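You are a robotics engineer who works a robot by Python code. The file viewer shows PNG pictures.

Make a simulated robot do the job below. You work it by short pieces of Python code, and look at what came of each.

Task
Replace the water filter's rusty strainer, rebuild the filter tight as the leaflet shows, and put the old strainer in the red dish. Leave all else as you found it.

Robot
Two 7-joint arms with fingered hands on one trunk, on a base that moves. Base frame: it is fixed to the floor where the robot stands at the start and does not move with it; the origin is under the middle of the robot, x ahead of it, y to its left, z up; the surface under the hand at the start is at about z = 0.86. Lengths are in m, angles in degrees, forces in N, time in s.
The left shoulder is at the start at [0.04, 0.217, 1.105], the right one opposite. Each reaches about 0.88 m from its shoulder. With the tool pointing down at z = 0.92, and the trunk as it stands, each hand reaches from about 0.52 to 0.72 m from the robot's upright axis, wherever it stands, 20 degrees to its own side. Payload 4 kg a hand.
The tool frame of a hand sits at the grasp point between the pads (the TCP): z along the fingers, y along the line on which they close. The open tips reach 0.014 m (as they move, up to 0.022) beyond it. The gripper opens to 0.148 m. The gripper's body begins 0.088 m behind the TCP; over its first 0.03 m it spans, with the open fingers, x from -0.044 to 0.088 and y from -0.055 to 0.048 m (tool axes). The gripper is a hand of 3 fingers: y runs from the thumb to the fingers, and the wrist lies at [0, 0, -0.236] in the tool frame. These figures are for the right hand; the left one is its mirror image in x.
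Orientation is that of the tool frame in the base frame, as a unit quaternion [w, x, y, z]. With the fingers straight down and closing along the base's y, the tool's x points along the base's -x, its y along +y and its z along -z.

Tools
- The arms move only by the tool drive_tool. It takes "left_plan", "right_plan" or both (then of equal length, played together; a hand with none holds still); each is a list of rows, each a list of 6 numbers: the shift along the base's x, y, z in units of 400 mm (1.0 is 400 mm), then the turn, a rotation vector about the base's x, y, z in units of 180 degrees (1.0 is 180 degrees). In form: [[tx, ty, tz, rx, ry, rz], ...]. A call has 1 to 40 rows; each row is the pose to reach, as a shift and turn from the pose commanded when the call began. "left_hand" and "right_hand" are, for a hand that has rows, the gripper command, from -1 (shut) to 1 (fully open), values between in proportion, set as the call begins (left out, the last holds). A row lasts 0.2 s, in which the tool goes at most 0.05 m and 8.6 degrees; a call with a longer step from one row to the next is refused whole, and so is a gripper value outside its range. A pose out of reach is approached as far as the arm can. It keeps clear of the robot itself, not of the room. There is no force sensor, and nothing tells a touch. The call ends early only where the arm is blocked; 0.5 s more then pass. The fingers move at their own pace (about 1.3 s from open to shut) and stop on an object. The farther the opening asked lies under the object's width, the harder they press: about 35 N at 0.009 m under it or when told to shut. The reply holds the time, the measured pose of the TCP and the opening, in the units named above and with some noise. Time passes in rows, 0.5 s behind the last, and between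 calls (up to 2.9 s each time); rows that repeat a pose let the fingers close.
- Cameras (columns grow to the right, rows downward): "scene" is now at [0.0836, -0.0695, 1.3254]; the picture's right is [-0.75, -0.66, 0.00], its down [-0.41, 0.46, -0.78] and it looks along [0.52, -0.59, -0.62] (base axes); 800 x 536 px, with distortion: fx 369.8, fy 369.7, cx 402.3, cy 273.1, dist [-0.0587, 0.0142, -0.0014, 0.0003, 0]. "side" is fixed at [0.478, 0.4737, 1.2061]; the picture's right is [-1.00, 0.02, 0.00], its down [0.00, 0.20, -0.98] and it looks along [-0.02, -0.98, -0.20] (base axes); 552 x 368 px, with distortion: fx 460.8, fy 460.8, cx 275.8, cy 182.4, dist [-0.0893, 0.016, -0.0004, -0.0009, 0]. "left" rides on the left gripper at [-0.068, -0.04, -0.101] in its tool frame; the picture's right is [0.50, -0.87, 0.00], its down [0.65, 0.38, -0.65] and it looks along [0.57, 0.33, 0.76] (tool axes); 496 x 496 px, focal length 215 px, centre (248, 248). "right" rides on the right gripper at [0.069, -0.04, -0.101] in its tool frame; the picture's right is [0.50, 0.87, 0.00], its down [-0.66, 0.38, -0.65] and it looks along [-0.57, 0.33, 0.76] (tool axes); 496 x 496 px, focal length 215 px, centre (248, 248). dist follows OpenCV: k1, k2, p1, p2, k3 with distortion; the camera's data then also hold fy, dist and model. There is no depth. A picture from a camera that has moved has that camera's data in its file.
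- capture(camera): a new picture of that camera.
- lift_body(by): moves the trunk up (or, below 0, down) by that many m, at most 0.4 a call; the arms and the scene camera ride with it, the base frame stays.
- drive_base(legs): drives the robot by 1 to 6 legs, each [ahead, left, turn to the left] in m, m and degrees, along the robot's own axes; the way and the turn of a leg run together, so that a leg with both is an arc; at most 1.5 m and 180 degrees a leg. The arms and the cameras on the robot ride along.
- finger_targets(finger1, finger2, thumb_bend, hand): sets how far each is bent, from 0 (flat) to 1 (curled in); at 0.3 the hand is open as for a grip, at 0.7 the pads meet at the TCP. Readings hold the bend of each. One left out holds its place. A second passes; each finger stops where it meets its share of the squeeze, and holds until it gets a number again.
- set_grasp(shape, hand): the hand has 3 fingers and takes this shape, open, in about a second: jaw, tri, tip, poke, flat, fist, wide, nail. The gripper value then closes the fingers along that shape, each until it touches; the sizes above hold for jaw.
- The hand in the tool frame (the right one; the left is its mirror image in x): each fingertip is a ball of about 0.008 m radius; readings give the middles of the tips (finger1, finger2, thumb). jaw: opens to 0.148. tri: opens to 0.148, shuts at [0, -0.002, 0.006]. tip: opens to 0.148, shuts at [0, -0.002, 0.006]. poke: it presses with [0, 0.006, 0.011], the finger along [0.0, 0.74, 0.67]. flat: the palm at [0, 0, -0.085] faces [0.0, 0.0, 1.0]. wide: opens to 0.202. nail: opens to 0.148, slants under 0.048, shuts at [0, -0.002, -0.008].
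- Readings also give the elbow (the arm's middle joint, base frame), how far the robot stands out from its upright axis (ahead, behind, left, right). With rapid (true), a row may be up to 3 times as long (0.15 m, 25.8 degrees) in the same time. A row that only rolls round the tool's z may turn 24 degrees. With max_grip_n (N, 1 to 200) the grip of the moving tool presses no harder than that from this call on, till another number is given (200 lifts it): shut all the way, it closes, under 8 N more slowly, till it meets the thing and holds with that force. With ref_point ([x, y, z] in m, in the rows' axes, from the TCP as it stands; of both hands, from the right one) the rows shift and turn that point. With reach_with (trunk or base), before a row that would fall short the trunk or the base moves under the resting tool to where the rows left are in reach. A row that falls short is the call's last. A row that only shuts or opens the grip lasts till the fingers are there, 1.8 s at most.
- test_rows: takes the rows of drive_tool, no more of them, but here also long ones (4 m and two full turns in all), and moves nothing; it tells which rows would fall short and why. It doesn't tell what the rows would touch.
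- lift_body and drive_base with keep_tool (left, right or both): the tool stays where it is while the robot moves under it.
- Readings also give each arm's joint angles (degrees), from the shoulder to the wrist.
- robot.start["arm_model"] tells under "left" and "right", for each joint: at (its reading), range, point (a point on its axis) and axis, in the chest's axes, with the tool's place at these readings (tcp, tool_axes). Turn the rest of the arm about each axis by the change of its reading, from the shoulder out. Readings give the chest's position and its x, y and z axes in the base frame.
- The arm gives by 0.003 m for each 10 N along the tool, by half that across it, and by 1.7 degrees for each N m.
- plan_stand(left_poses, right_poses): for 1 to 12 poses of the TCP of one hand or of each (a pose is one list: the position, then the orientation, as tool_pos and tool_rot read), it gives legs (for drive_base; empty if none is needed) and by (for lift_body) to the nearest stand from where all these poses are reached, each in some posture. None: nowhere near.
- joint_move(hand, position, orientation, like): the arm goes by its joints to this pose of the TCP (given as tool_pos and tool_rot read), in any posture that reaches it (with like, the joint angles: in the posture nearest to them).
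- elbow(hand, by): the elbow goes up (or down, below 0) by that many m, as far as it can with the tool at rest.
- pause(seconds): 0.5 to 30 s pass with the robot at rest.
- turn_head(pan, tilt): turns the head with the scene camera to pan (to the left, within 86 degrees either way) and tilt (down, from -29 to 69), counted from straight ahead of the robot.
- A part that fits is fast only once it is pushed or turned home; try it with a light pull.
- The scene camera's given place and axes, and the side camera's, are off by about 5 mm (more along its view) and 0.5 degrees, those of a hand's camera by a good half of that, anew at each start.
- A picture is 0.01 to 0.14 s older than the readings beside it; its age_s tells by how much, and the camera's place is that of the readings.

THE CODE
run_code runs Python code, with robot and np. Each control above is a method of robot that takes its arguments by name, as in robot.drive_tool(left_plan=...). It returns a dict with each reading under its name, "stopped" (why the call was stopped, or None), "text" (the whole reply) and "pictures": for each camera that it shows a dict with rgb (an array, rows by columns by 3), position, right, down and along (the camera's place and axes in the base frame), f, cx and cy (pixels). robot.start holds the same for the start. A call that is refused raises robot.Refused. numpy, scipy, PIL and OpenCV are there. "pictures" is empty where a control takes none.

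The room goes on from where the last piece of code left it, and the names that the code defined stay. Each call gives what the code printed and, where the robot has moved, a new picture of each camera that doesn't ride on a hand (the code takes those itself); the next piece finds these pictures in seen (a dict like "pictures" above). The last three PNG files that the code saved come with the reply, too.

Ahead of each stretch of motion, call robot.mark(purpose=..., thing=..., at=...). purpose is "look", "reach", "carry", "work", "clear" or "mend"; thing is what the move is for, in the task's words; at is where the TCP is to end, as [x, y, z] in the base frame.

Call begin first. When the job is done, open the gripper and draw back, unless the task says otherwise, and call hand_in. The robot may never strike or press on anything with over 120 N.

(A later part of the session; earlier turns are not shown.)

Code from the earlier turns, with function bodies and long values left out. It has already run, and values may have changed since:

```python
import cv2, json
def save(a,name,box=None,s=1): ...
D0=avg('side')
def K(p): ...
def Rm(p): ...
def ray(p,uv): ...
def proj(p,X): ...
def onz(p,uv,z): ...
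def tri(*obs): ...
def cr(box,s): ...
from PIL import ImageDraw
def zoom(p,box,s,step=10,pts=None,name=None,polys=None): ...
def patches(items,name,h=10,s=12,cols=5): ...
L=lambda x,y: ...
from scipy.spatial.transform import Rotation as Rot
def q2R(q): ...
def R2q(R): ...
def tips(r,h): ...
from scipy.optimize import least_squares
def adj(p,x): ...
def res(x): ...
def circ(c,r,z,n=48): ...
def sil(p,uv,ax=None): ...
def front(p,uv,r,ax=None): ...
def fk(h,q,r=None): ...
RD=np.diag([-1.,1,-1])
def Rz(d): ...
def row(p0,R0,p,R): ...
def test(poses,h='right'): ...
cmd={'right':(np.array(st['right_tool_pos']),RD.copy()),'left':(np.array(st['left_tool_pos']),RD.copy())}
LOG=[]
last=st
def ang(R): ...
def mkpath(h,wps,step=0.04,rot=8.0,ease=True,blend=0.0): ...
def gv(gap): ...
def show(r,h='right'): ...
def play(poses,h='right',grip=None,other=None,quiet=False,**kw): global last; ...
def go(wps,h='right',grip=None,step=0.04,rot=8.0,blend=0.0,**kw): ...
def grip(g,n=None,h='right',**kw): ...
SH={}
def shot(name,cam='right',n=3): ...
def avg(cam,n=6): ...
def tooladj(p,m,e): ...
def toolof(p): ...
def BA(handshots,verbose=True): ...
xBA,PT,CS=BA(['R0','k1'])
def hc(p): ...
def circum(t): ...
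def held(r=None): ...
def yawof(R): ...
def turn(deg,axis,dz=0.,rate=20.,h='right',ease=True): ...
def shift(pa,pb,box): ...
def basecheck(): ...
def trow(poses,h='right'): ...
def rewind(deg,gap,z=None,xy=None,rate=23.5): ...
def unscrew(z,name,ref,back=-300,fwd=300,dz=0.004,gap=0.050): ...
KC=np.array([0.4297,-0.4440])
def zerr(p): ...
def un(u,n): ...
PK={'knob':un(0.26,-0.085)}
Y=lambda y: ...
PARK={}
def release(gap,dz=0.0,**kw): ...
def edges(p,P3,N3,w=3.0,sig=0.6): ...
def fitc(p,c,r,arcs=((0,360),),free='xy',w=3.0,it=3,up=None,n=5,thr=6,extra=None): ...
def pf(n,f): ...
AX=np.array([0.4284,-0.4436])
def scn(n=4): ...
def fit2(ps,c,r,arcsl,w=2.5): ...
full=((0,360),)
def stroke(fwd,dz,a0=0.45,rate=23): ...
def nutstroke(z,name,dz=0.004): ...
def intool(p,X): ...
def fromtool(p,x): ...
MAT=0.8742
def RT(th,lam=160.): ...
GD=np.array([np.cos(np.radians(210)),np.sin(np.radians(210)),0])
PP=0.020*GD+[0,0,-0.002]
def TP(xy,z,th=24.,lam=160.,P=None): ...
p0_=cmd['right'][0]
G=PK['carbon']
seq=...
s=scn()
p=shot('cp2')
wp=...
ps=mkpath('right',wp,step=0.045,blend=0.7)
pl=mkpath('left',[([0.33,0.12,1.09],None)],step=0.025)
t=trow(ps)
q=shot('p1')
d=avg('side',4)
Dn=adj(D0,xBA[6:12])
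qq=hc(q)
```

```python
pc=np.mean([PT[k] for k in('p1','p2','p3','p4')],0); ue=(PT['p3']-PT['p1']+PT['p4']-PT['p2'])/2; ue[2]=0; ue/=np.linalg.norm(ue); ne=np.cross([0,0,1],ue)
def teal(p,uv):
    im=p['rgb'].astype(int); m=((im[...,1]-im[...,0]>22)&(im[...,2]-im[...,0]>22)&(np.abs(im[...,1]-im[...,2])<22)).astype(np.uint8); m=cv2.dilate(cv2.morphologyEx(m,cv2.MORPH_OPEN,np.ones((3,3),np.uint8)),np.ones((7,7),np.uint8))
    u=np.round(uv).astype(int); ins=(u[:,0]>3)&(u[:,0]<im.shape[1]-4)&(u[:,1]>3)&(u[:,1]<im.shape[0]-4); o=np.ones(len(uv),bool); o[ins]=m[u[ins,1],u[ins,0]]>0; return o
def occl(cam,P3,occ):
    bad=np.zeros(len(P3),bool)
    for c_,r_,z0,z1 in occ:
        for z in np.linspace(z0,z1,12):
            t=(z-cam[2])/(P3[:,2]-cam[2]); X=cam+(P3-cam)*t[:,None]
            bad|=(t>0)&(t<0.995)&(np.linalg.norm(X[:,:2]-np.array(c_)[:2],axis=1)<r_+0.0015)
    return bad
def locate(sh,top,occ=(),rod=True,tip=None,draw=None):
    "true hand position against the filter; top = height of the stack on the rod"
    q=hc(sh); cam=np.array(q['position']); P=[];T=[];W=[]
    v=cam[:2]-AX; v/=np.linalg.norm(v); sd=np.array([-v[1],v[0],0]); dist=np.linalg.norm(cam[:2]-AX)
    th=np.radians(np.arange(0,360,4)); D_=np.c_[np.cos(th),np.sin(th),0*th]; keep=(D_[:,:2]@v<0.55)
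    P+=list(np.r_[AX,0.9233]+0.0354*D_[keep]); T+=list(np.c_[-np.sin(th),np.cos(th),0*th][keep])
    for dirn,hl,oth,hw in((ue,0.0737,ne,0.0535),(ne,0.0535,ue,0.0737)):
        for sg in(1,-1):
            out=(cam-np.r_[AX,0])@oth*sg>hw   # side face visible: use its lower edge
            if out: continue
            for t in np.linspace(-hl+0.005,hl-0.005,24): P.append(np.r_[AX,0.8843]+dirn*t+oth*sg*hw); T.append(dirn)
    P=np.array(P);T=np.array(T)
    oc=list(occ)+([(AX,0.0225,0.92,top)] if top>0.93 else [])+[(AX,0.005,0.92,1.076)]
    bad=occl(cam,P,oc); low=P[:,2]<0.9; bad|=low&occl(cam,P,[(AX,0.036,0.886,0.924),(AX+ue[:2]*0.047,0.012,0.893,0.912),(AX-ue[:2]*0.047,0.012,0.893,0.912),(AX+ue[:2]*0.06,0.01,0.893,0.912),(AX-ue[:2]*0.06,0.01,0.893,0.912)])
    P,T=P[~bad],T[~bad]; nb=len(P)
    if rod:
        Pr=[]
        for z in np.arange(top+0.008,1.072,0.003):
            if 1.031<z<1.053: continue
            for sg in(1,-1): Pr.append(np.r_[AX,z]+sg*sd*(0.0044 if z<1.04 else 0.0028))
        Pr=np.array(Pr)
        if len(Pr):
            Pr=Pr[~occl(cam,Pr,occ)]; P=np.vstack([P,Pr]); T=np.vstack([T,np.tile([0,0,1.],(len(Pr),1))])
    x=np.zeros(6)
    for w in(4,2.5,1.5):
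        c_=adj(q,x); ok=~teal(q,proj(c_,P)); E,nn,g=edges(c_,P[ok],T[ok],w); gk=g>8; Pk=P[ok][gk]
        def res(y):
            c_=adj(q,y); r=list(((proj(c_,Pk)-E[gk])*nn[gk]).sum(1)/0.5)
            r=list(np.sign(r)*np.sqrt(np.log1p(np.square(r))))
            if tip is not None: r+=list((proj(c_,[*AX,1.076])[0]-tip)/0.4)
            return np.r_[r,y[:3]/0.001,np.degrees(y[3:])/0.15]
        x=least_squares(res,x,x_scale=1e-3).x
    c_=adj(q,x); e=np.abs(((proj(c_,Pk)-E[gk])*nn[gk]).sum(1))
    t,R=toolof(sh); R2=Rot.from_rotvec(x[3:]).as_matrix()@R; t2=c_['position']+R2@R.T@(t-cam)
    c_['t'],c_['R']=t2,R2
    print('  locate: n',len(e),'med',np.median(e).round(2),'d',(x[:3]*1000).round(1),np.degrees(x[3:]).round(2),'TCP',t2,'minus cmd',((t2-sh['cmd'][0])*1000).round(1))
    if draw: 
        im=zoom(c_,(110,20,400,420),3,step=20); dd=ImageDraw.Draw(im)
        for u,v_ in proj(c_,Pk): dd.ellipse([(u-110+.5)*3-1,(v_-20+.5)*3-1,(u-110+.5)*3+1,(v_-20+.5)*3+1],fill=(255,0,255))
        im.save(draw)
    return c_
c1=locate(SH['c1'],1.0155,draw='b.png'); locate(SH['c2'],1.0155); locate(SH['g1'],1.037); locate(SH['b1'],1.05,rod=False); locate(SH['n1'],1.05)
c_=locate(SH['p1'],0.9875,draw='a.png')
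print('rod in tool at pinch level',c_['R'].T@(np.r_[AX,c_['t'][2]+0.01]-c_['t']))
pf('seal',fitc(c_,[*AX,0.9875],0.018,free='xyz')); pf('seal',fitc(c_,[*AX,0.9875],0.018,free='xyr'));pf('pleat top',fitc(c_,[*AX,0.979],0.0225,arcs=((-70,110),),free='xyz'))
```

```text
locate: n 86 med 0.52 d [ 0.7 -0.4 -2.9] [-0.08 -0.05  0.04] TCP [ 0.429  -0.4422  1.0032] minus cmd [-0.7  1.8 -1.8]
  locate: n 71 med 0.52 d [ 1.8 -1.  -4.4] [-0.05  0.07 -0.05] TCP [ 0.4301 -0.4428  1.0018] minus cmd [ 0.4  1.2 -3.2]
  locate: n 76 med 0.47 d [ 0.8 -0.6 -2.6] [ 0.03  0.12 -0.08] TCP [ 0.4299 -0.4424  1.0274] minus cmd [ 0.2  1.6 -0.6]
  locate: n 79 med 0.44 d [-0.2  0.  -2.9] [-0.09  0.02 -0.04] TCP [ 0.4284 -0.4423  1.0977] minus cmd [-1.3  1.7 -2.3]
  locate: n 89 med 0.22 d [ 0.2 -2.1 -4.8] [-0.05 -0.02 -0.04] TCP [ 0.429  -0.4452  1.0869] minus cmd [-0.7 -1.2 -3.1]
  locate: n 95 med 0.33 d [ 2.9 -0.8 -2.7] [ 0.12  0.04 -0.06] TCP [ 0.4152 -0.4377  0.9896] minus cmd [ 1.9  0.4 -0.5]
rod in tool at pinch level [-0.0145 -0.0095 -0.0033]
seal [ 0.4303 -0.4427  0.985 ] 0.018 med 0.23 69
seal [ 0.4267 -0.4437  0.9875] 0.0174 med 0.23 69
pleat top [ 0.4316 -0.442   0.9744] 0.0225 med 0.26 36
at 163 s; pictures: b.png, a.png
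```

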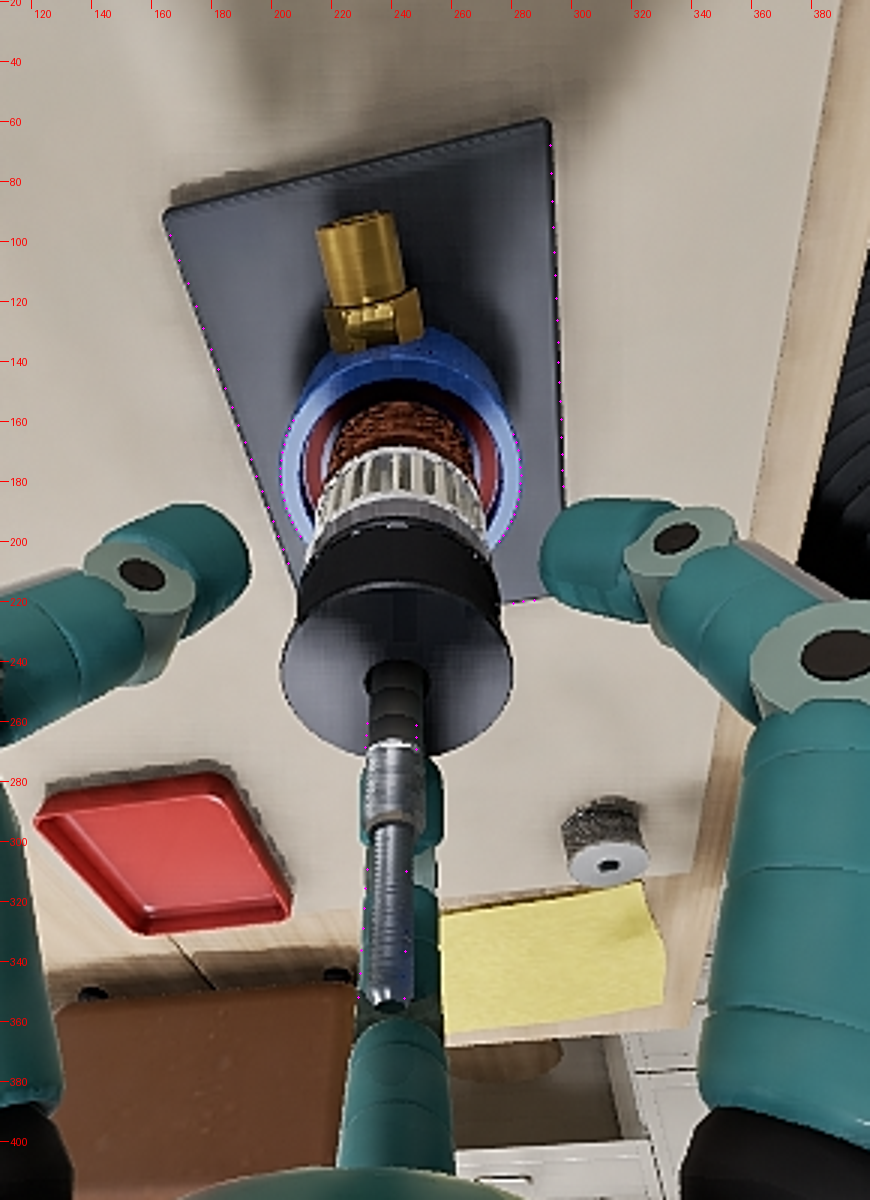

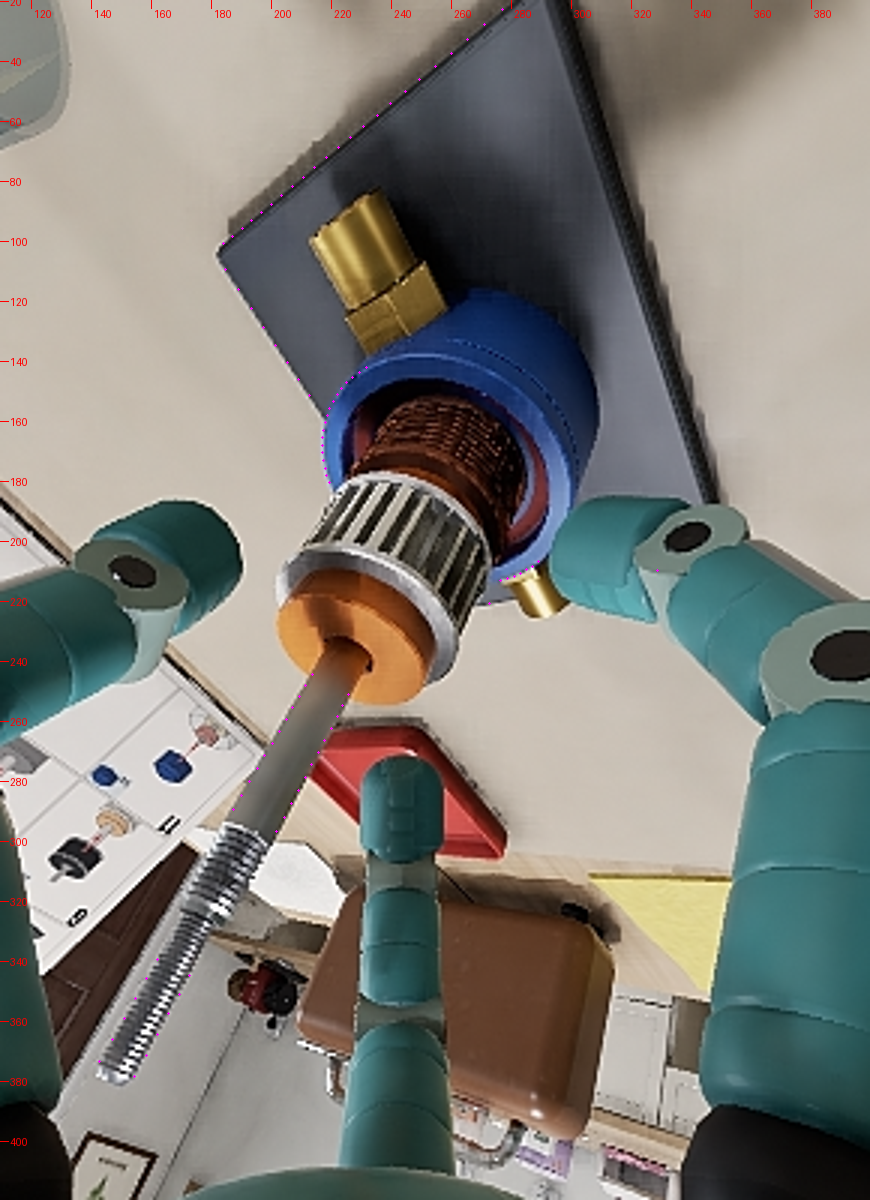

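```python
MD=dict(ax=AX[0],ay=AX[1],zp=0.886,hl=0.0737,hw=0.0535,yaw=np.arctan2(ue[1],ue[0]),zc=0.9235,rc=0.0354,zt=1.076,rr=0.0044,rt=0.0028)
MK=list(MD)
def model(m,cam,top,occ=(),rod=True):
    "returns a function of the model giving points, and tangents"
    AX_=np.array([m['ax'],m['ay']]); v=cam[:2]-AX_; v/=np.linalg.norm(v); sd=np.array([-v[1],v[0],0]); rows=[]
    for th in np.radians(np.arange(0,360,4)):
        d=np.array([np.cos(th),np.sin(th)])
        if (cam[:2]-AX_)@d<0.0354+0.004: rows.append((0,th,0))
    u_=np.array([np.cos(m['yaw']),np.sin(m['yaw'])]); n_=np.array([-u_[1],u_[0]])
    for sg in(1,-1):
        if (cam[:2]-AX_)@n_*sg<m['hw']-0.004: rows+=[(1,t,sg) for t in np.linspace(-.068,.068,24)]
        if (cam[:2]-AX_)@u_*sg<m['hl']-0.004: rows+=[(2,t,sg) for t in np.linspace(-.048,.048,18)]
    if rod: rows+=[(3 if z<1.04 else 4,z,sg) for z in np.arange(top+0.008,1.071,0.003) if not 1.031<z<1.053 for sg in(1,-1)]
    rows=np.array(rows)
    def f(m,rows):
        k,t,sg=rows.T; P=np.zeros((len(k),3)); T=np.zeros((len(k),3)); u_=np.array([np.cos(m['yaw']),np.sin(m['yaw']),0]); n_=np.array([-u_[1],u_[0],0]); o=np.array([m['ax'],m['ay'],0])
        i=k==0; P[i]=np.c_[m['rc']*np.cos(t[i]),m['rc']*np.sin(t[i]),np.full(i.sum(),m['zc'])]; T[i]=np.c_[-np.sin(t[i]),np.cos(t[i]),0*t[i]]
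        i=k==1; P[i]=np.outer(t[i],u_)+np.outer(sg[i]*m['hw'],n_)+[0,0,m['zp']]; T[i]=u_
        i=k==2; P[i]=np.outer(t[i],n_)+np.outer(sg[i]*m['hl'],u_)+[0,0,m['zp']]; T[i]=n_
        for kk,rr in((3,m['rr']),(4,m['rt'])):
            i=k==kk; P[i]=np.outer(sg[i]*rr,sd)+np.outer(t[i],[0,0,1]); T[i]=[0,0,1]
        return P+o,T
    P,T=f(m,rows); isrod=rows[:,0]>2
    bad=occl(cam,P,list(occ))|(~isrod&occl(cam,P,([(AX_,0.0225,0.92,top)] if top>0.93 else [])+[(AX_,0.005,0.92,1.076)]))
    bad|=(P[:,2]<0.9)&occl(cam,P,[(AX_,0.036,0.886,0.924)]+[(AX_+u_*d,0.012,0.893,0.912) for d in(.047,.06,-.047,-.06)])
    return f,rows[~bad]
def jointfit(items,freeM,freemount=False,verbose=True):
    global MD
    n=len(items); nm=len(freeM); x=np.zeros(nm+6+6*n)
    def unpack(x):
        m=dict(MD); m.update({k:MD[k]+x[i] for i,k in enumerate(freeM)}); mt=xBA[18:24]+(x[nm:nm+6] if freemount else 0)
        return m,[adj(tooladj(it['sh'],mt,np.zeros(6)),x[nm+6+6*i:nm+12+6*i]) for i,it in enumerate(items)]
    for w in(4,2.5,1.5):
        m,cs=unpack(x); data=[]
        for it,c_ in zip(items,cs):
            f,rows=model(m,c_['position'],it['top'],it.get('occ',()),it.get('rod',True)); P,T=f(m,rows); ok=~teal(c_,proj(c_,P)); rows=rows[ok]
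            E,nn,g=edges(c_,P[ok],T[ok],w); k=g>10; data.append((f,rows[k],E[k],nn[k]))
        def res(x,det=False):
            m,cs=unpack(x); r=[]
            for i,(it,c_,(f,rows,E,nn)) in enumerate(zip(items,cs,data)):
                e=((proj(c_,f(m,rows)[0])-E)*nn).sum(1); it['med']=np.median(np.abs(e)); it['n']=len(e); it['uv']=proj(c_,f(m,rows)[0]); e=e/0.4; r.append(np.sign(e)*np.sqrt(np.log1p(e*e))*0.7)
                if it.get('tip') is not None: it['te']=proj(c_,[m['ax'],m['ay'],m['zt']])[0]-it['tip']; r.append(it['te']/0.4)
                y=x[nm+6+6*i:nm+12+6*i]; r+=[y[:3]/0.0009,np.degrees(y[3:])/0.15]
            r+=[x[nm:nm+3]/0.002,np.degrees(x[nm+3:nm+6])/0.25,x[:nm]/0.01]
            return np.concatenate(r)
        x=least_squares(res,x,x_scale=1e-3,max_nfev=12).x
    res(x); m,cs=unpack(x)
    for i,(it,c_) in enumerate(zip(items,cs)):
        sh=it['sh']; y=x[nm+6+6*i:nm+12+6*i]; t,R=toolof(sh); R2=Rot.from_rotvec(y[3:]).as_matrix()@R; cam=c_['position']-y[:3]
        c_['t'],c_['R']=c_['position']+R2@R.T@(t-cam),R2; c_['uv']=it['uv']
        if verbose: print(' ',it.get('name',''),'n',it['n'],'med',it['med'].round(2),'d',(y[:3]*1000).round(1),np.degrees(y[3:]).round(2),'true-cmd',((c_['t']-sh['cmd'][0])*1000).round(1),'tip',it.get('te'))
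    return m,cs,x[nm:nm+6]
bowl=[(AX,0.03,0.92,1.08)]
items=[dict(name=k,sh=SH[k],top=t,tip=tp,occ=oc,rod=rd) for k,t,tp,oc,rd in[
('b1',1.05,(241.7,215.3),bowl,False),('b2',1.05,None,bowl,False),('b4',1.05,None,[(AX,0.03,1.09,1.23)],False),('n1',1.05,(243.0,221.6),(),True),('n2',1.05,None,(),True),('n8',1.05,None,(),True),('n11',1.06,None,(),True),
('g1',1.037,(242.3,298.7),(),True),('c1',1.0155,(238.7,354.3),(),False),('p1',0.9875,(147.0,378.0),(),True),('k10',1.05,None,bowl,False),('k12',1.05,None,bowl,False),('k7',1.05,None,bowl,False)]]
patches([(it['name'],it['sh'],it['tip']) for it in items if it['tip']],'c.png',h=12,s=10)
m,cs,dm=jointfit(items,['ax','ay','zp','hl','hw','yaw','zc','rc','zt','rr','rt'],True)
print({k:round(v,4) for k,v in m.items()},dm[:3]*1000,np.degrees(dm[3:]))
```

```text
b1 n 56 med 0.16 d [-0.5  0.2  0.8] [-0.01  0.04  0.02] true-cmd [-1.7  2.   1.5] tip [0.0554 0.1379]
  b2 n 53 med 0.13 d [-0.7 -0.1  0.1] [-0.03  0.    0.06] true-cmd [-1.7  2.5 -1.1] tip None
  b4 n 67 med 0.15 d [ 0.2 -0.1  0.2] [-0.03 -0.08  0.  ] true-cmd [-1.8  2.9  0.2] tip None
  n1 n 76 med 0.13 d [-0.2 -0.6  0.1] [ 0.05  0.06 -0.02] true-cmd [-1.2  0.5  1.5] tip [-0.2109  0.2169]
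  n2 n 75 med 0.1 d [ 1.4 -0.  -0.2] [-0.04 -0.08  0.04] true-cmd [-1.1  1.1  1.2] tip None
  n8 n 86 med 0.17 d [-0.7  0.6  0.1] [ 0.06 -0.07 -0.07] true-cmd [-2.5  0.6 -2.5] tip None
  n11 n 80 med 0.17 d [ 0.   0.  -0.2] [ 0.02 -0.01  0.04] true-cmd [-2.4  0.5  1.8] tip None
  g1 n 75 med 0.15 d [ 0.1 -0.1  0.3] [ 0.08 -0.01  0.04] true-cmd [-0.4  2.2  2.4] tip [-0.2609 -0.0786]
  c1 n 69 med 0.15 d [ 0.2 -0.3 -0.1] [0.07 0.   0.02] true-cmd [-1.4  2.1  1.1] tip [-0.062  -0.1299]
  p1 n 86 med 0.1 d [0.2 0.1 0.3] [-0.02 -0.05  0.02] true-cmd [-0.8  1.2  2.6] tip [0.2266 0.2111]
  k10 n 59 med 0.17 d [-0.6  0.6 -0.1] [ 0.07  0.07 -0.1 ] true-cmd [-2.9 -1.3 -3.2] tip None
  k12 n 60 med 0.17 d [ 0.4 -0.3 -0.3] [-0.04 -0.07 -0.12] true-cmd [-2.3  0.   1.3] tip None
  k7 n 49 med 0.15 d [ 0.1  0.  -0.7] [0.03 0.04 0.07] true-cmd [-1.4  0.5  1.2] tip None
{'ax': np.float64(0.4281), 'ay': np.float64(-0.4421), 'zp': np.float64(0.8835), 'hl': np.float64(0.0752), 'hw': np.float64(0.055), 'yaw': np.float64(-1.916), 'zc': np.float64(0.9239), 'rc': np.float64(0.0356), 'zt': np.float64(1.0743), 'rr': np.float64(0.0049), 'rt': np.float64(0.0028)} [-0.3977  0.2531  0.6234] [-0.1152 -0.1273 -0.0909]
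at 163 s; pictures: c.png
```

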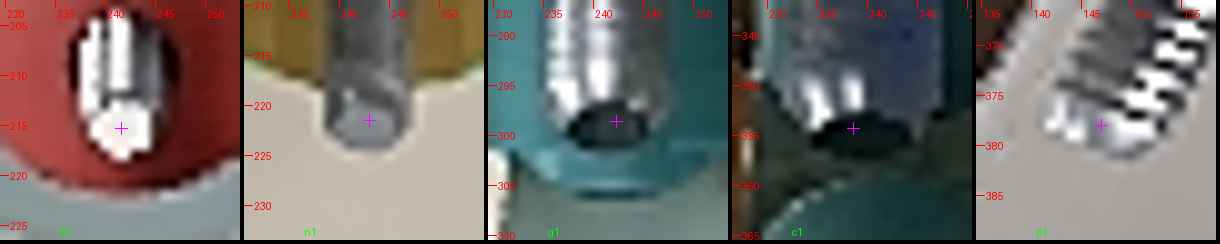

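```python
MD=dict(m); xBA[18:24]+=dm; AX=np.array([MD['ax'],MD['ay']])
def locate(sh,top,occ=(),rod=True,tip=None):
    m,cs,_=jointfit([dict(sh=sh,top=top,occ=occ,rod=rod,tip=tip)],[]); return cs[0]
cp1=cs[9]; cg1=cs[7]; cc1=cs[8]
def ringz(p,z,r,arcs=full,**k):
    f=fitc(p,[*AX,z],r,arcs=arcs,free='zr',**k); return f
fs=[]
for n_,p_,z,r_,arcs in[('seal top',cp1,0.9875,0.018,full),('seal bot',cp1,0.979,0.018,((-60,60),)),('pleat top',cp1,0.979,0.0225,((-80,110),)),('pleat bot',cp1,0.952,0.0225,((-60,60),)),('str top',cp1,0.9435,0.022,((-50,50),))]:
    f=ringz(p_,z,r_,arcs,w=2); pf(n_,f); fs.append(f)
pf('green top',ringz(cg1,1.037,0.0225)); pf('carbon top',ringz(cc1,1.0155,0.0225))
pf('seal',fitc(cp1,[*AX,0.9875],0.018,free='xyz'))
zoom(cp1,(195,130,305,265),8,name='a.png',polys=[(f['poly'],(255,0,255)) for f in fs])
print('D tip',sil(Dn,(289.8,152.0)),'cup',front(Dn,(290,229.2),.0355),'str top',front(Dn,(290,217.8),.022),'pleat bot',front(Dn,(290,213.6),.0225),'pleat top',front(Dn,(290,200.0),.0225))
zoom(Dn,(268,185,312,235),16,name='b.png',step=5)
pin=cp1['t']+cp1['R']@PP; print('pinch point now',pin,'axis',AX)
```

```text
seal top [ 0.4281 -0.4421  0.9879] 0.0179 med 0.36 70
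seal bot [ 0.4281 -0.4421  0.9795] 0.0177 med 0.12 24
pleat top [ 0.4281 -0.4421  0.9785] 0.0227 med 0.3 38
pleat bot [ 0.4281 -0.4421  0.9515] 0.0226 med 0.13 24
str top [ 0.4281 -0.4421  0.9416] 0.0216 med 0.09 20
green top [ 0.4281 -0.4421  1.0351] 0.023 med 0.27 71
carbon top [ 0.4281 -0.4421  1.0132] 0.0226 med 0.3 71
seal [ 0.4284 -0.4417  0.9876] 0.018 med 0.22 69
D tip (0.0003, 1.0738) cup 0.9235 str top 0.9432 pleat bot 0.9522 pleat top 0.9804
pinch point now [ 0.4289 -0.4429  1.0026] axis [ 0.4281 -0.4421]
at 163 s; pictures: a.png, b.png
```

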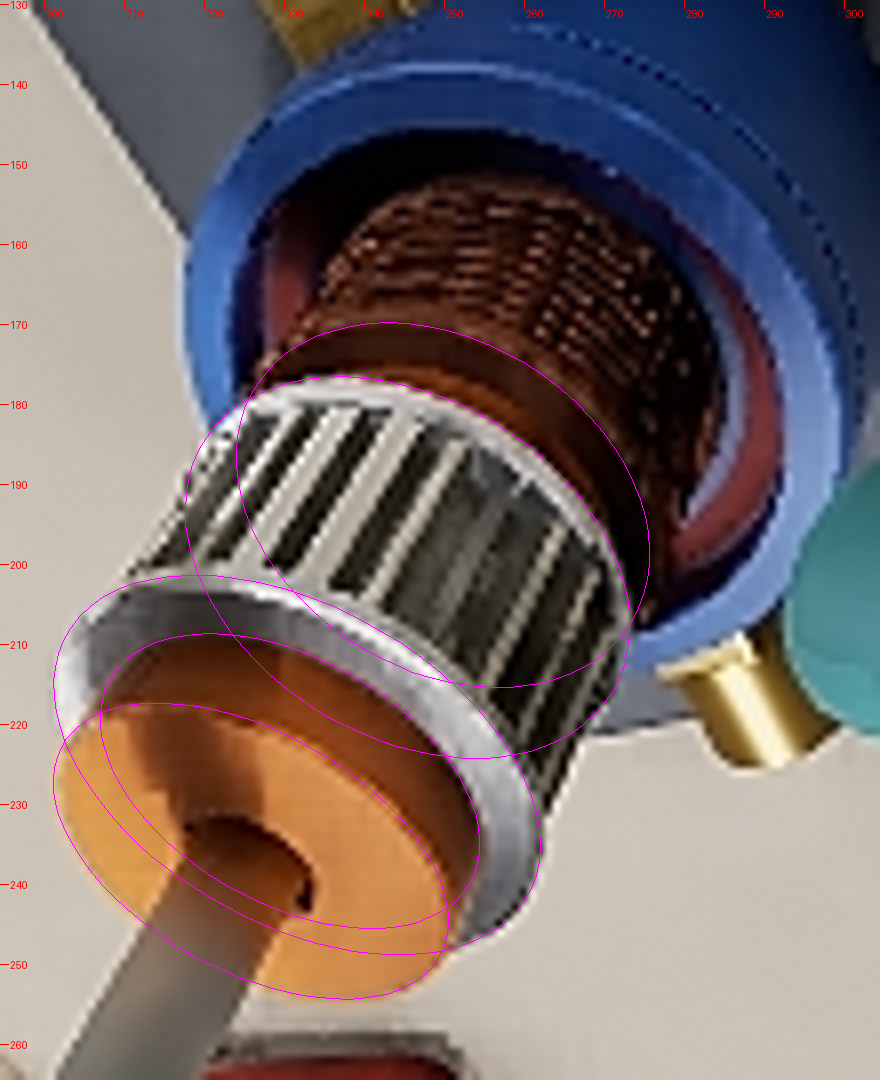

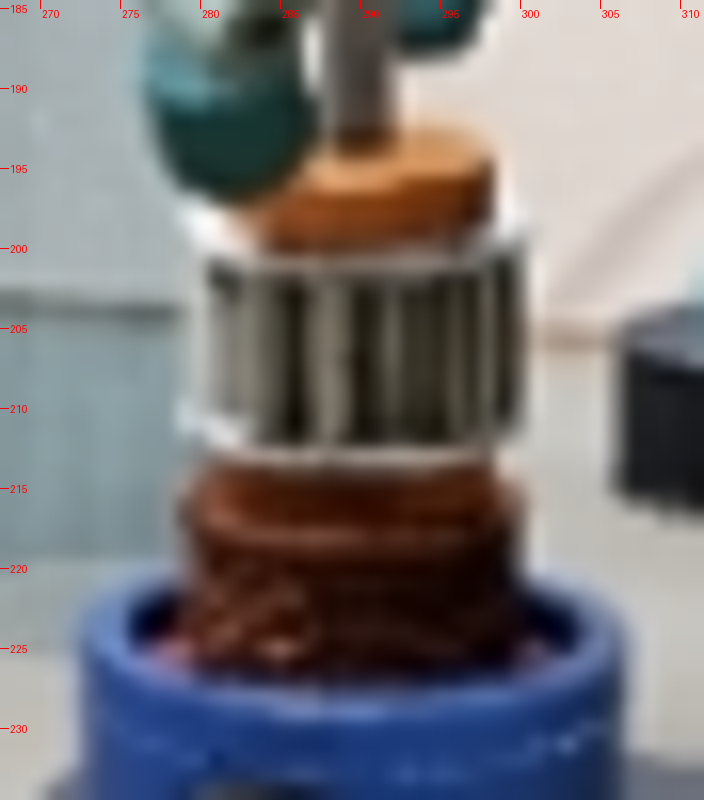

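```python
KT=KC+[-0.0006,0.0007]
def fingers(**k):
    global last
    r=robot.finger_targets(hand='right',**k); last=r; LOG.append({k:v for k,v in r.items() if k!='pictures'}); show(r); return r
r=go([TP(KT,0.9678)],step=0.016); p=shot('p2')
r=fingers(finger1=0.56,finger2=0.605,thumb_bend=0.605); q=shot('p3'); print(r['text'][:80])
def side(n=4):
    d=dict(Dn); d['rgb']=avg('side',n)['rgb']; return d
d=side(); zoom(d,(255,120,365,265),7,name='b.png')
save(np.hstack([p['rgb'][130:440,100:340],q['rgb'][130:440,100:340]]),'a.png',s=3)
```

```text
t=163.7 stop=None p=[ 0.4116 -0.4379  0.958 ] err_mm=[-1.0954 -0.5708  0.1618] rerr=[ 0.01  0.05 -0.15] gap=0.068 bend=[0.52, 0.52, 0.52]
  tips=[[0.0354, 0.0212, 0.0059], [-0.0367, 0.0204, 0.0049], [0.0005, -0.0425, 0.006]] q=[-11.4, 106.8, 14.0, 128.6, -122.4, 83.8, 102.8] chest=[0.0046, -0.0008, 1.1046]
t=165.1 stop=None p=[ 0.4121 -0.4387  0.958 ] err_mm=[-0.5954 -1.3708  0.1618] rerr=[ 0.07 -0.22 -0.35] gap=0.0373 bend=[0.56, 0.56, 0.61]
  tips=[[0.029, 0.0167, 0.0061], [-0.0294, 0.018, 0.0075], [0.0003, -0.0259, 0.0061]] q=[-11.3, 106.8, 13.9, 128.6, -122.4, 83.9, 102.8] chest=[0.0041, -0.0026, 1.1043]
t: 165.1
left_tool_pos: [0.3287, 0.1207, 1.0917]
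left_tool_rot: [-0.002, -0.001,
at 165 s; pictures: scene, side, b.png, a.png
```

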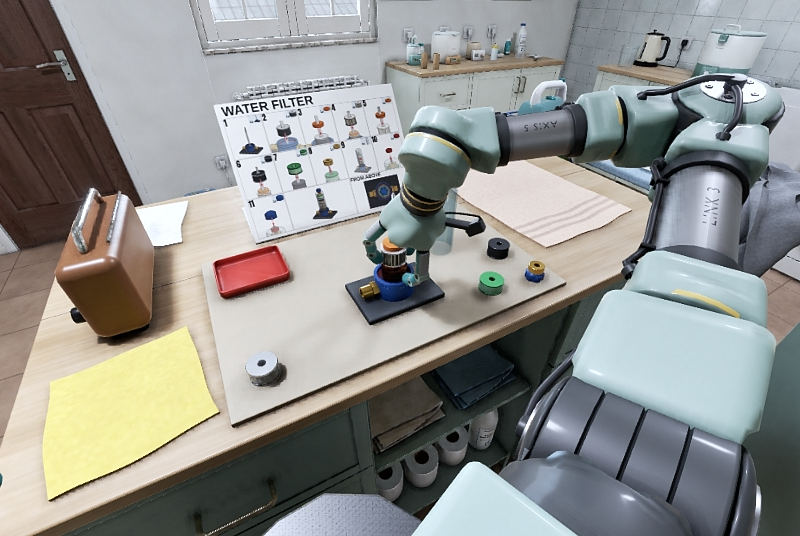

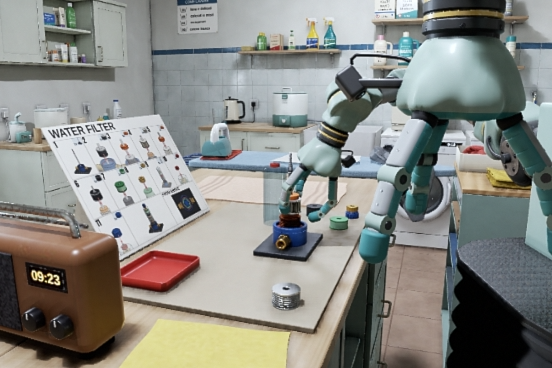

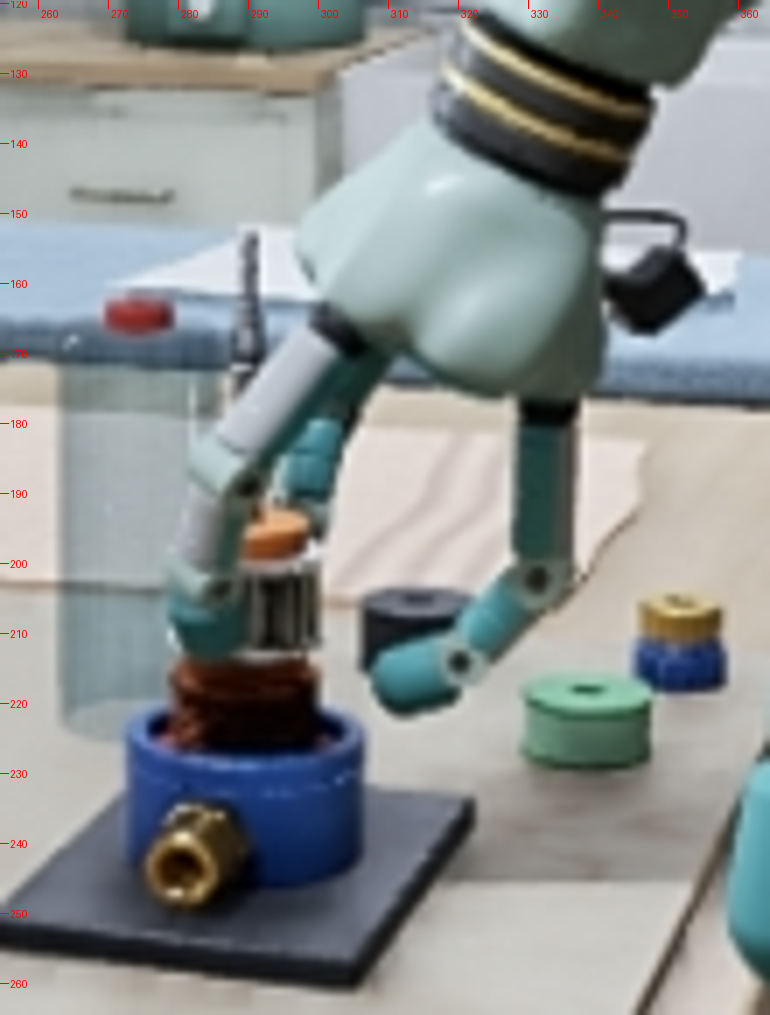

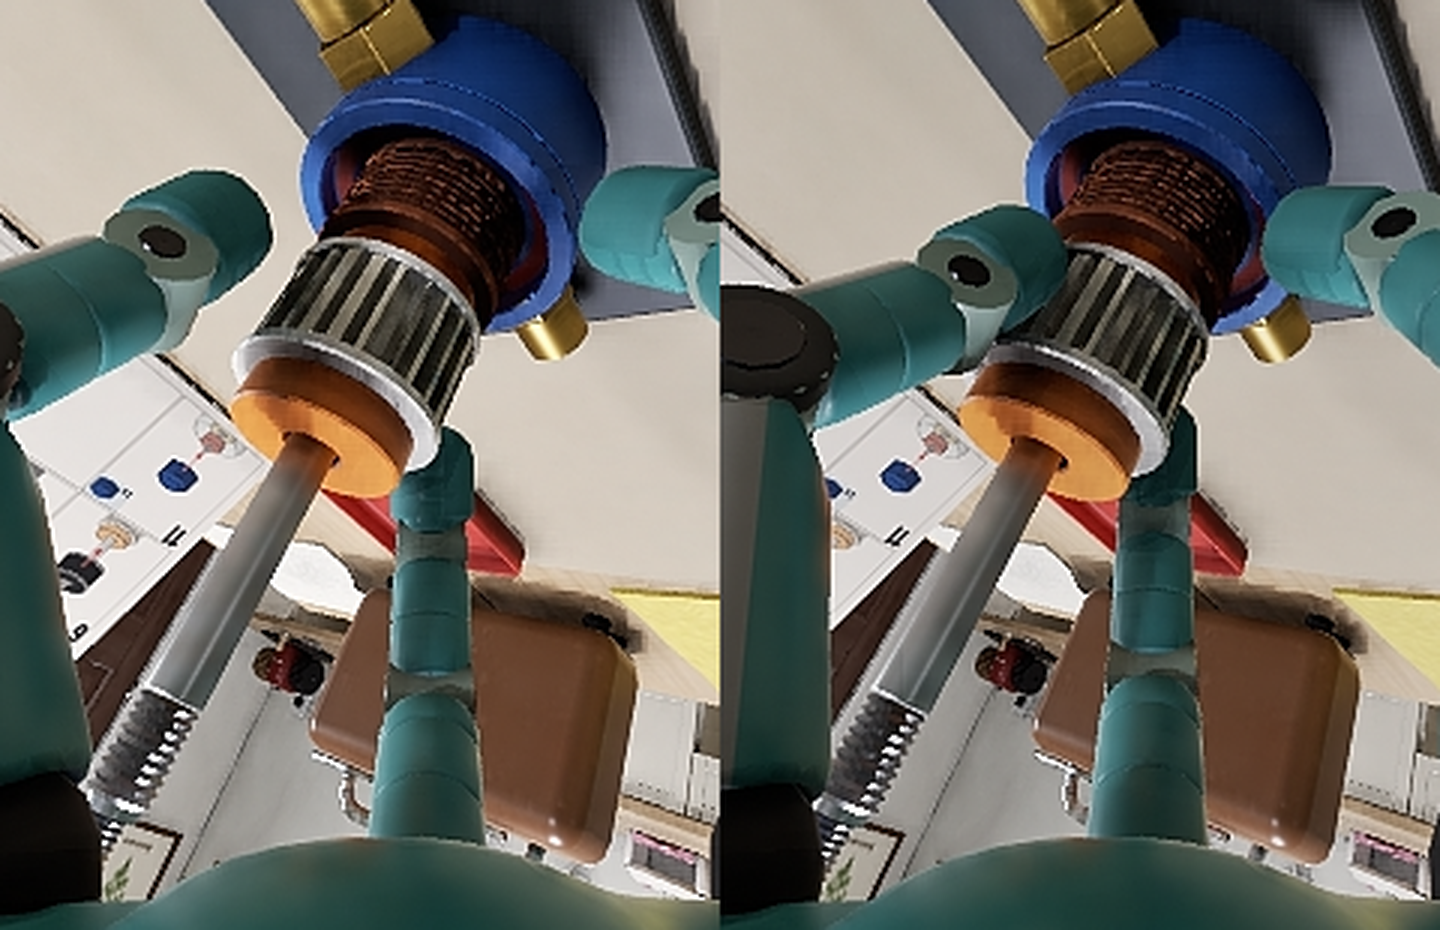

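```python
LD=np.array([np.cos(np.radians(120)),np.sin(np.radians(120)),0])  # tool: from the thumb towards finger 2
def gl(c_,X):
    x=c_['R'].T@(np.array(X)-c_['t']); return np.round(np.array([x@GD,x@LD,x[2]])*1000,1)
for k in('p2','p3'):
    c_=locate(SH[k],0.9875); 
    f=fitc(c_,[*AX,0.9875],0.018,free='xy'); g=fitc(c_,[*AX,0.9785],0.0227,arcs=((-30,100),),free='xy',w=2); b_=fitc(c_,[*AX,0.9515],0.0227,arcs=((-30,60),),free='xy',w=2)
    print(k,'rod g,l,z',gl(c_,[*AX,0.970]),'seal-axis',(f['c'][:2]-AX)*1000,'cap-axis',(g['c'][:2]-AX)*1000,'bot',(b_['c'][:2]-AX)*1000)
zoom(c_,(170,170,310,310),7,name='a.png',polys=[(x['poly'],(255,0,255)) for x in(f,g,b_)],pts=proj(c_,c_['t']+np.array(last['right_fingertips'])@c_['R'].T))
s,d=basecheck()
for k,z,R0_,top in(('g2',1.0355,0.023,1.0355),('c2',1.0135,0.0226,1.0135)):
    c2_=locate(SH[k],top); f=fitc(c2_,[*AX,z],R0_,free='xy'); print(k,c2_['R'].T@(f['c']-c2_['t']))
```

```text
n 85 med 0.12 d [ 1.9 -0.5  0.6] [-0.09 -0.17  0.01] true-cmd [0.3 0.  1.3] tip None
p2 rod g,l,z [19.   0.8 -3.4] seal-axis [-0.251   0.2584] cap-axis [-0.458  -0.1601] bot [-0.164  -0.0193]
   n 74 med 0.11 d [ 1.7 -0.9 -1. ] [ 0.01 -0.05 -0.03] true-cmd [ 0.4 -1.2  1.6] tip None
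p3 rod g,l,z [18.4  1.9 -3.4] seal-axis [0.0514 0.9354] cap-axis [-0.4147  0.5909] bot [-0.3393  0.8114]
base shift px side [ 0.23 -0.05] [ 0.11 -0.16] scene [0.34 0.29] [0.53 0.12] [-0.01  0.69] ref [ 1.53 -0.44]
   n 72 med 0.15 d [-0.3  0.1 -0.1] [ 0.   -0.04  0.03] true-cmd [-0.8  1.9  1.8] tip None
g2 [ 0.0008  0.001  -0.0057]
   n 70 med 0.16 d [ 0.7 -0.7 -0.8] [ 0.    0.03 -0.01] true-cmd [-0.8  1.6  0.5] tip None
c2 [-0.0002  0.0015 -0.008 ]
at 165 s; pictures: a.png
```

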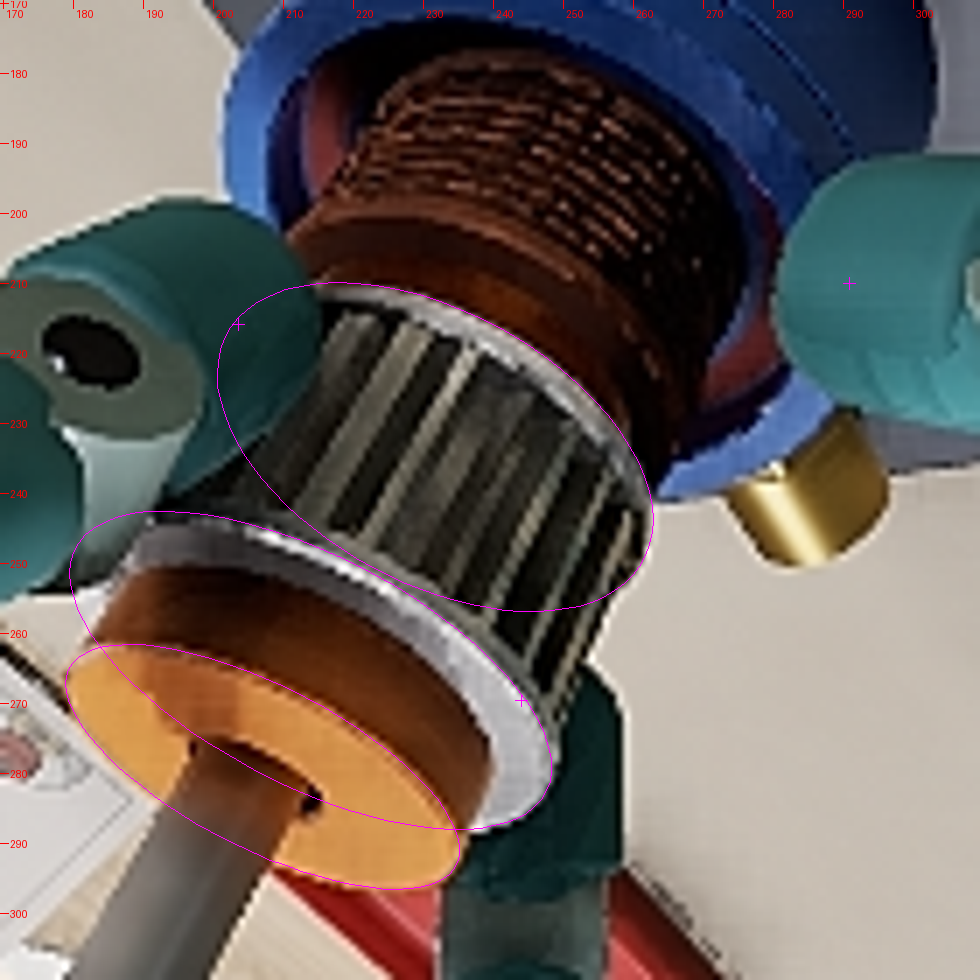

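```python
robot.mark(purpose='carry',thing='pleated cartridge with its seal, off the rod onto the carbon block',at=list(TP(PK['carbon'],0.92)[0]))
KT2=KT+[-0.0006,-0.0018]
r=go([TP(KT2,0.971),TP(KT2,0.990)],step=0.008); q=shot('p4')
c_=locate(q,1.01); f=fitc(c_,[*AX,1.0097],0.018,free='xyz'); pf('seal',f); print(gl(c_,f['c']))
d=side(); zoom(d,(255,120,365,265),7,name='b.png'); zoom(c_,(130,110,330,350),4,name='a.png',polys=[(f['poly'],(255,0,255))]); basecheck();
```

```text
t=166.5 stop=None p=[ 0.4107 -0.4399  0.9792] err_mm=[-1.3954 -0.7708 -0.8382] rerr=[-0.05  0.02 -0.4 ] gap=0.0369 bend=[0.56, 0.55, 0.6]
  tips=[[0.029, 0.0167, 0.0061], [-0.0291, 0.0185, 0.0065], [0.0004, -0.0247, 0.0061]] q=[-8.5, 108.1, 14.4, 127.4, -119.3, 85.7, 100.2] chest=[0.0044, -0.0027, 1.1042]
   n 48 med 0.16 d [ 1.3 -1.1  0.4] [-0.01 -0.1  -0.07] true-cmd [-0.5 -0.5  0.6] tip None
seal [ 0.4268 -0.4416  1.0086] 0.018 med 0.17 68
[ 25.    3.5 -19.4]
base shift px side [ 0.23 -0.06] [ 0.16 -0.12] scene [0.47 0.33] [0.53 0.12] [0.02 0.69] ref [ 1.54 -0.42]
at 166 s; pictures: scene, side, b.png, a.png
```

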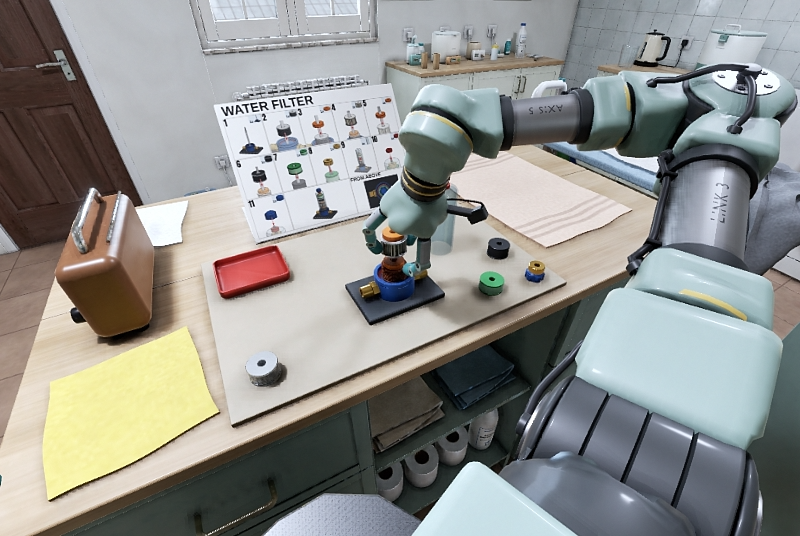

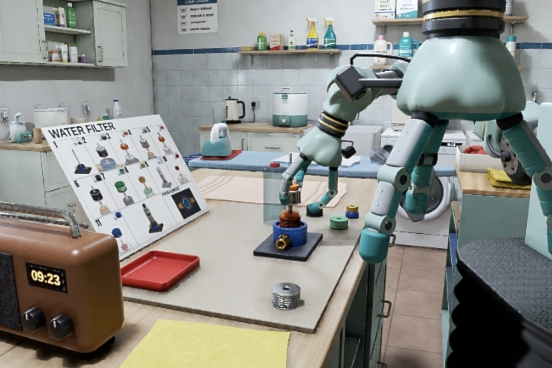

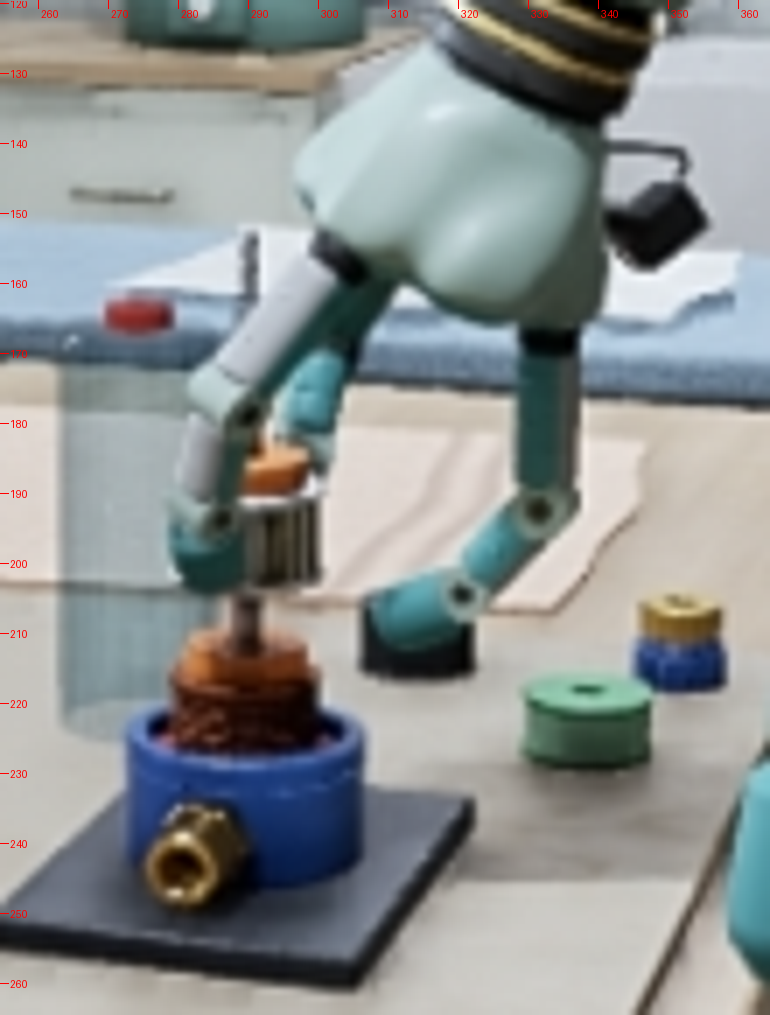

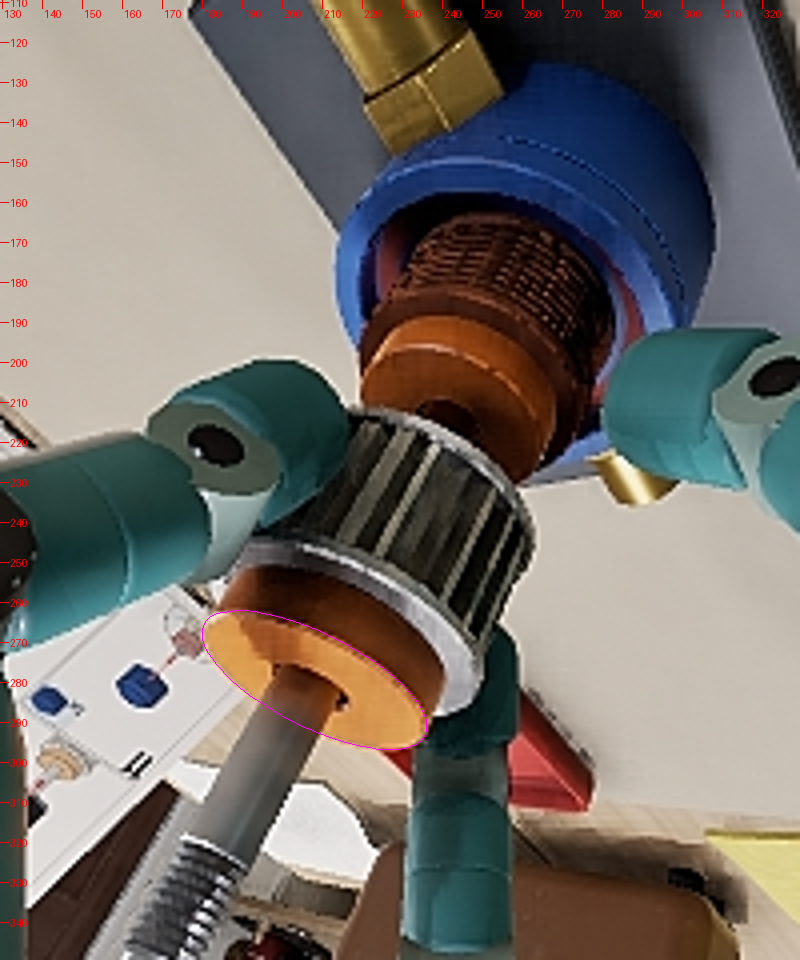

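```python
k=SH['cp2']; f=fitc(hc(k),fromtool(k,[0,0.001,-0.009]),0.0226,free='xyz'); pf('carbon top',f); ct=intool(k,f['c']); print(ct)
PARK['carbon']['top']=k['cmd'][0]+k['cmd'][1]@ct; print(PARK['carbon']['top'])
Pp=0.0178*GD+0.0035*LD+[0,0,-0.0034]   # cartridge axis in the hand, 18.5 mm over its bottom
CT=PARK['carbon']['top']; zc=CT[2]+0.0185
wp=[TP(KT2,1.118)+(0.018,),TP(KT2*0.45+CT[:2]*0.55+[-0.02,0],1.11,P=Pp),TP(CT[:2],1.03,P=Pp),TP(CT[:2],zc+0.016,P=Pp)+(0.03,)]
ps=mkpath('right',wp,step=0.032,blend=0.9); t=trow(ps); print(t); assert 'every row' in t
print(np.array([p+R@Pp for p,R in ps])[5:12])
r=play(ps); q=shot('p5'); basecheck()
d=side(); zoom(d,(285,150,385,245),8,name='b.png'); save(q['rgb'],'a.png',s=2)
```

```text
carbon top [ 0.3511 -0.6795  0.8999] 0.0226 med 0.16 72
[ 0.0002  0.0008 -0.0086]
[ 0.3526 -0.6818  0.8985]
every row is in reach
right fingertips at the last pose, as now bent (base frame): [[0.309, -0.67, 0.904], [0.363, -0.657, 0.923], [0.341, -0.705, 0.923]]
[[ 0.4273 -0.4409  1.0831]
 [ 0.4273 -0.4409  1.1007]
 [ 0.424  -0.4483  1.1135]
 [ 0.4143 -0.4697  1.1166]
 [ 0.4014 -0.4983  1.1148]
 [ 0.3885 -0.5269  1.113 ]
 [ 0.3759 -0.5555  1.1108]]
t=171.2 stop=None p=[ 0.3347 -0.6803  0.9247] err_mm=[-2.7225 -0.2994  2.062 ] rerr=[-0.17 -0.34 -0.27] gap=0.0343 bend=[0.56, 0.54, 0.61]
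  tips=[[0.029, 0.0167, 0.0061], [-0.0288, 0.0209, 0.0079], [0.0, -0.0218, 0.0046]] q=[54.5, 108.7, -61.6, 97.1, -104.3, 69.5, 53.3] chest=[0.0021, -0.0026, 1.1044]
base shift px side [ 0.2  -0.05] [ 0.19 -0.13] scene [ 0.18 -0.05] [ 0.33 -0.16] [-0.37  0.49] ref [ 0.92 -0.92]
at 171 s; pictures: scene, side, b.png, a.png
```

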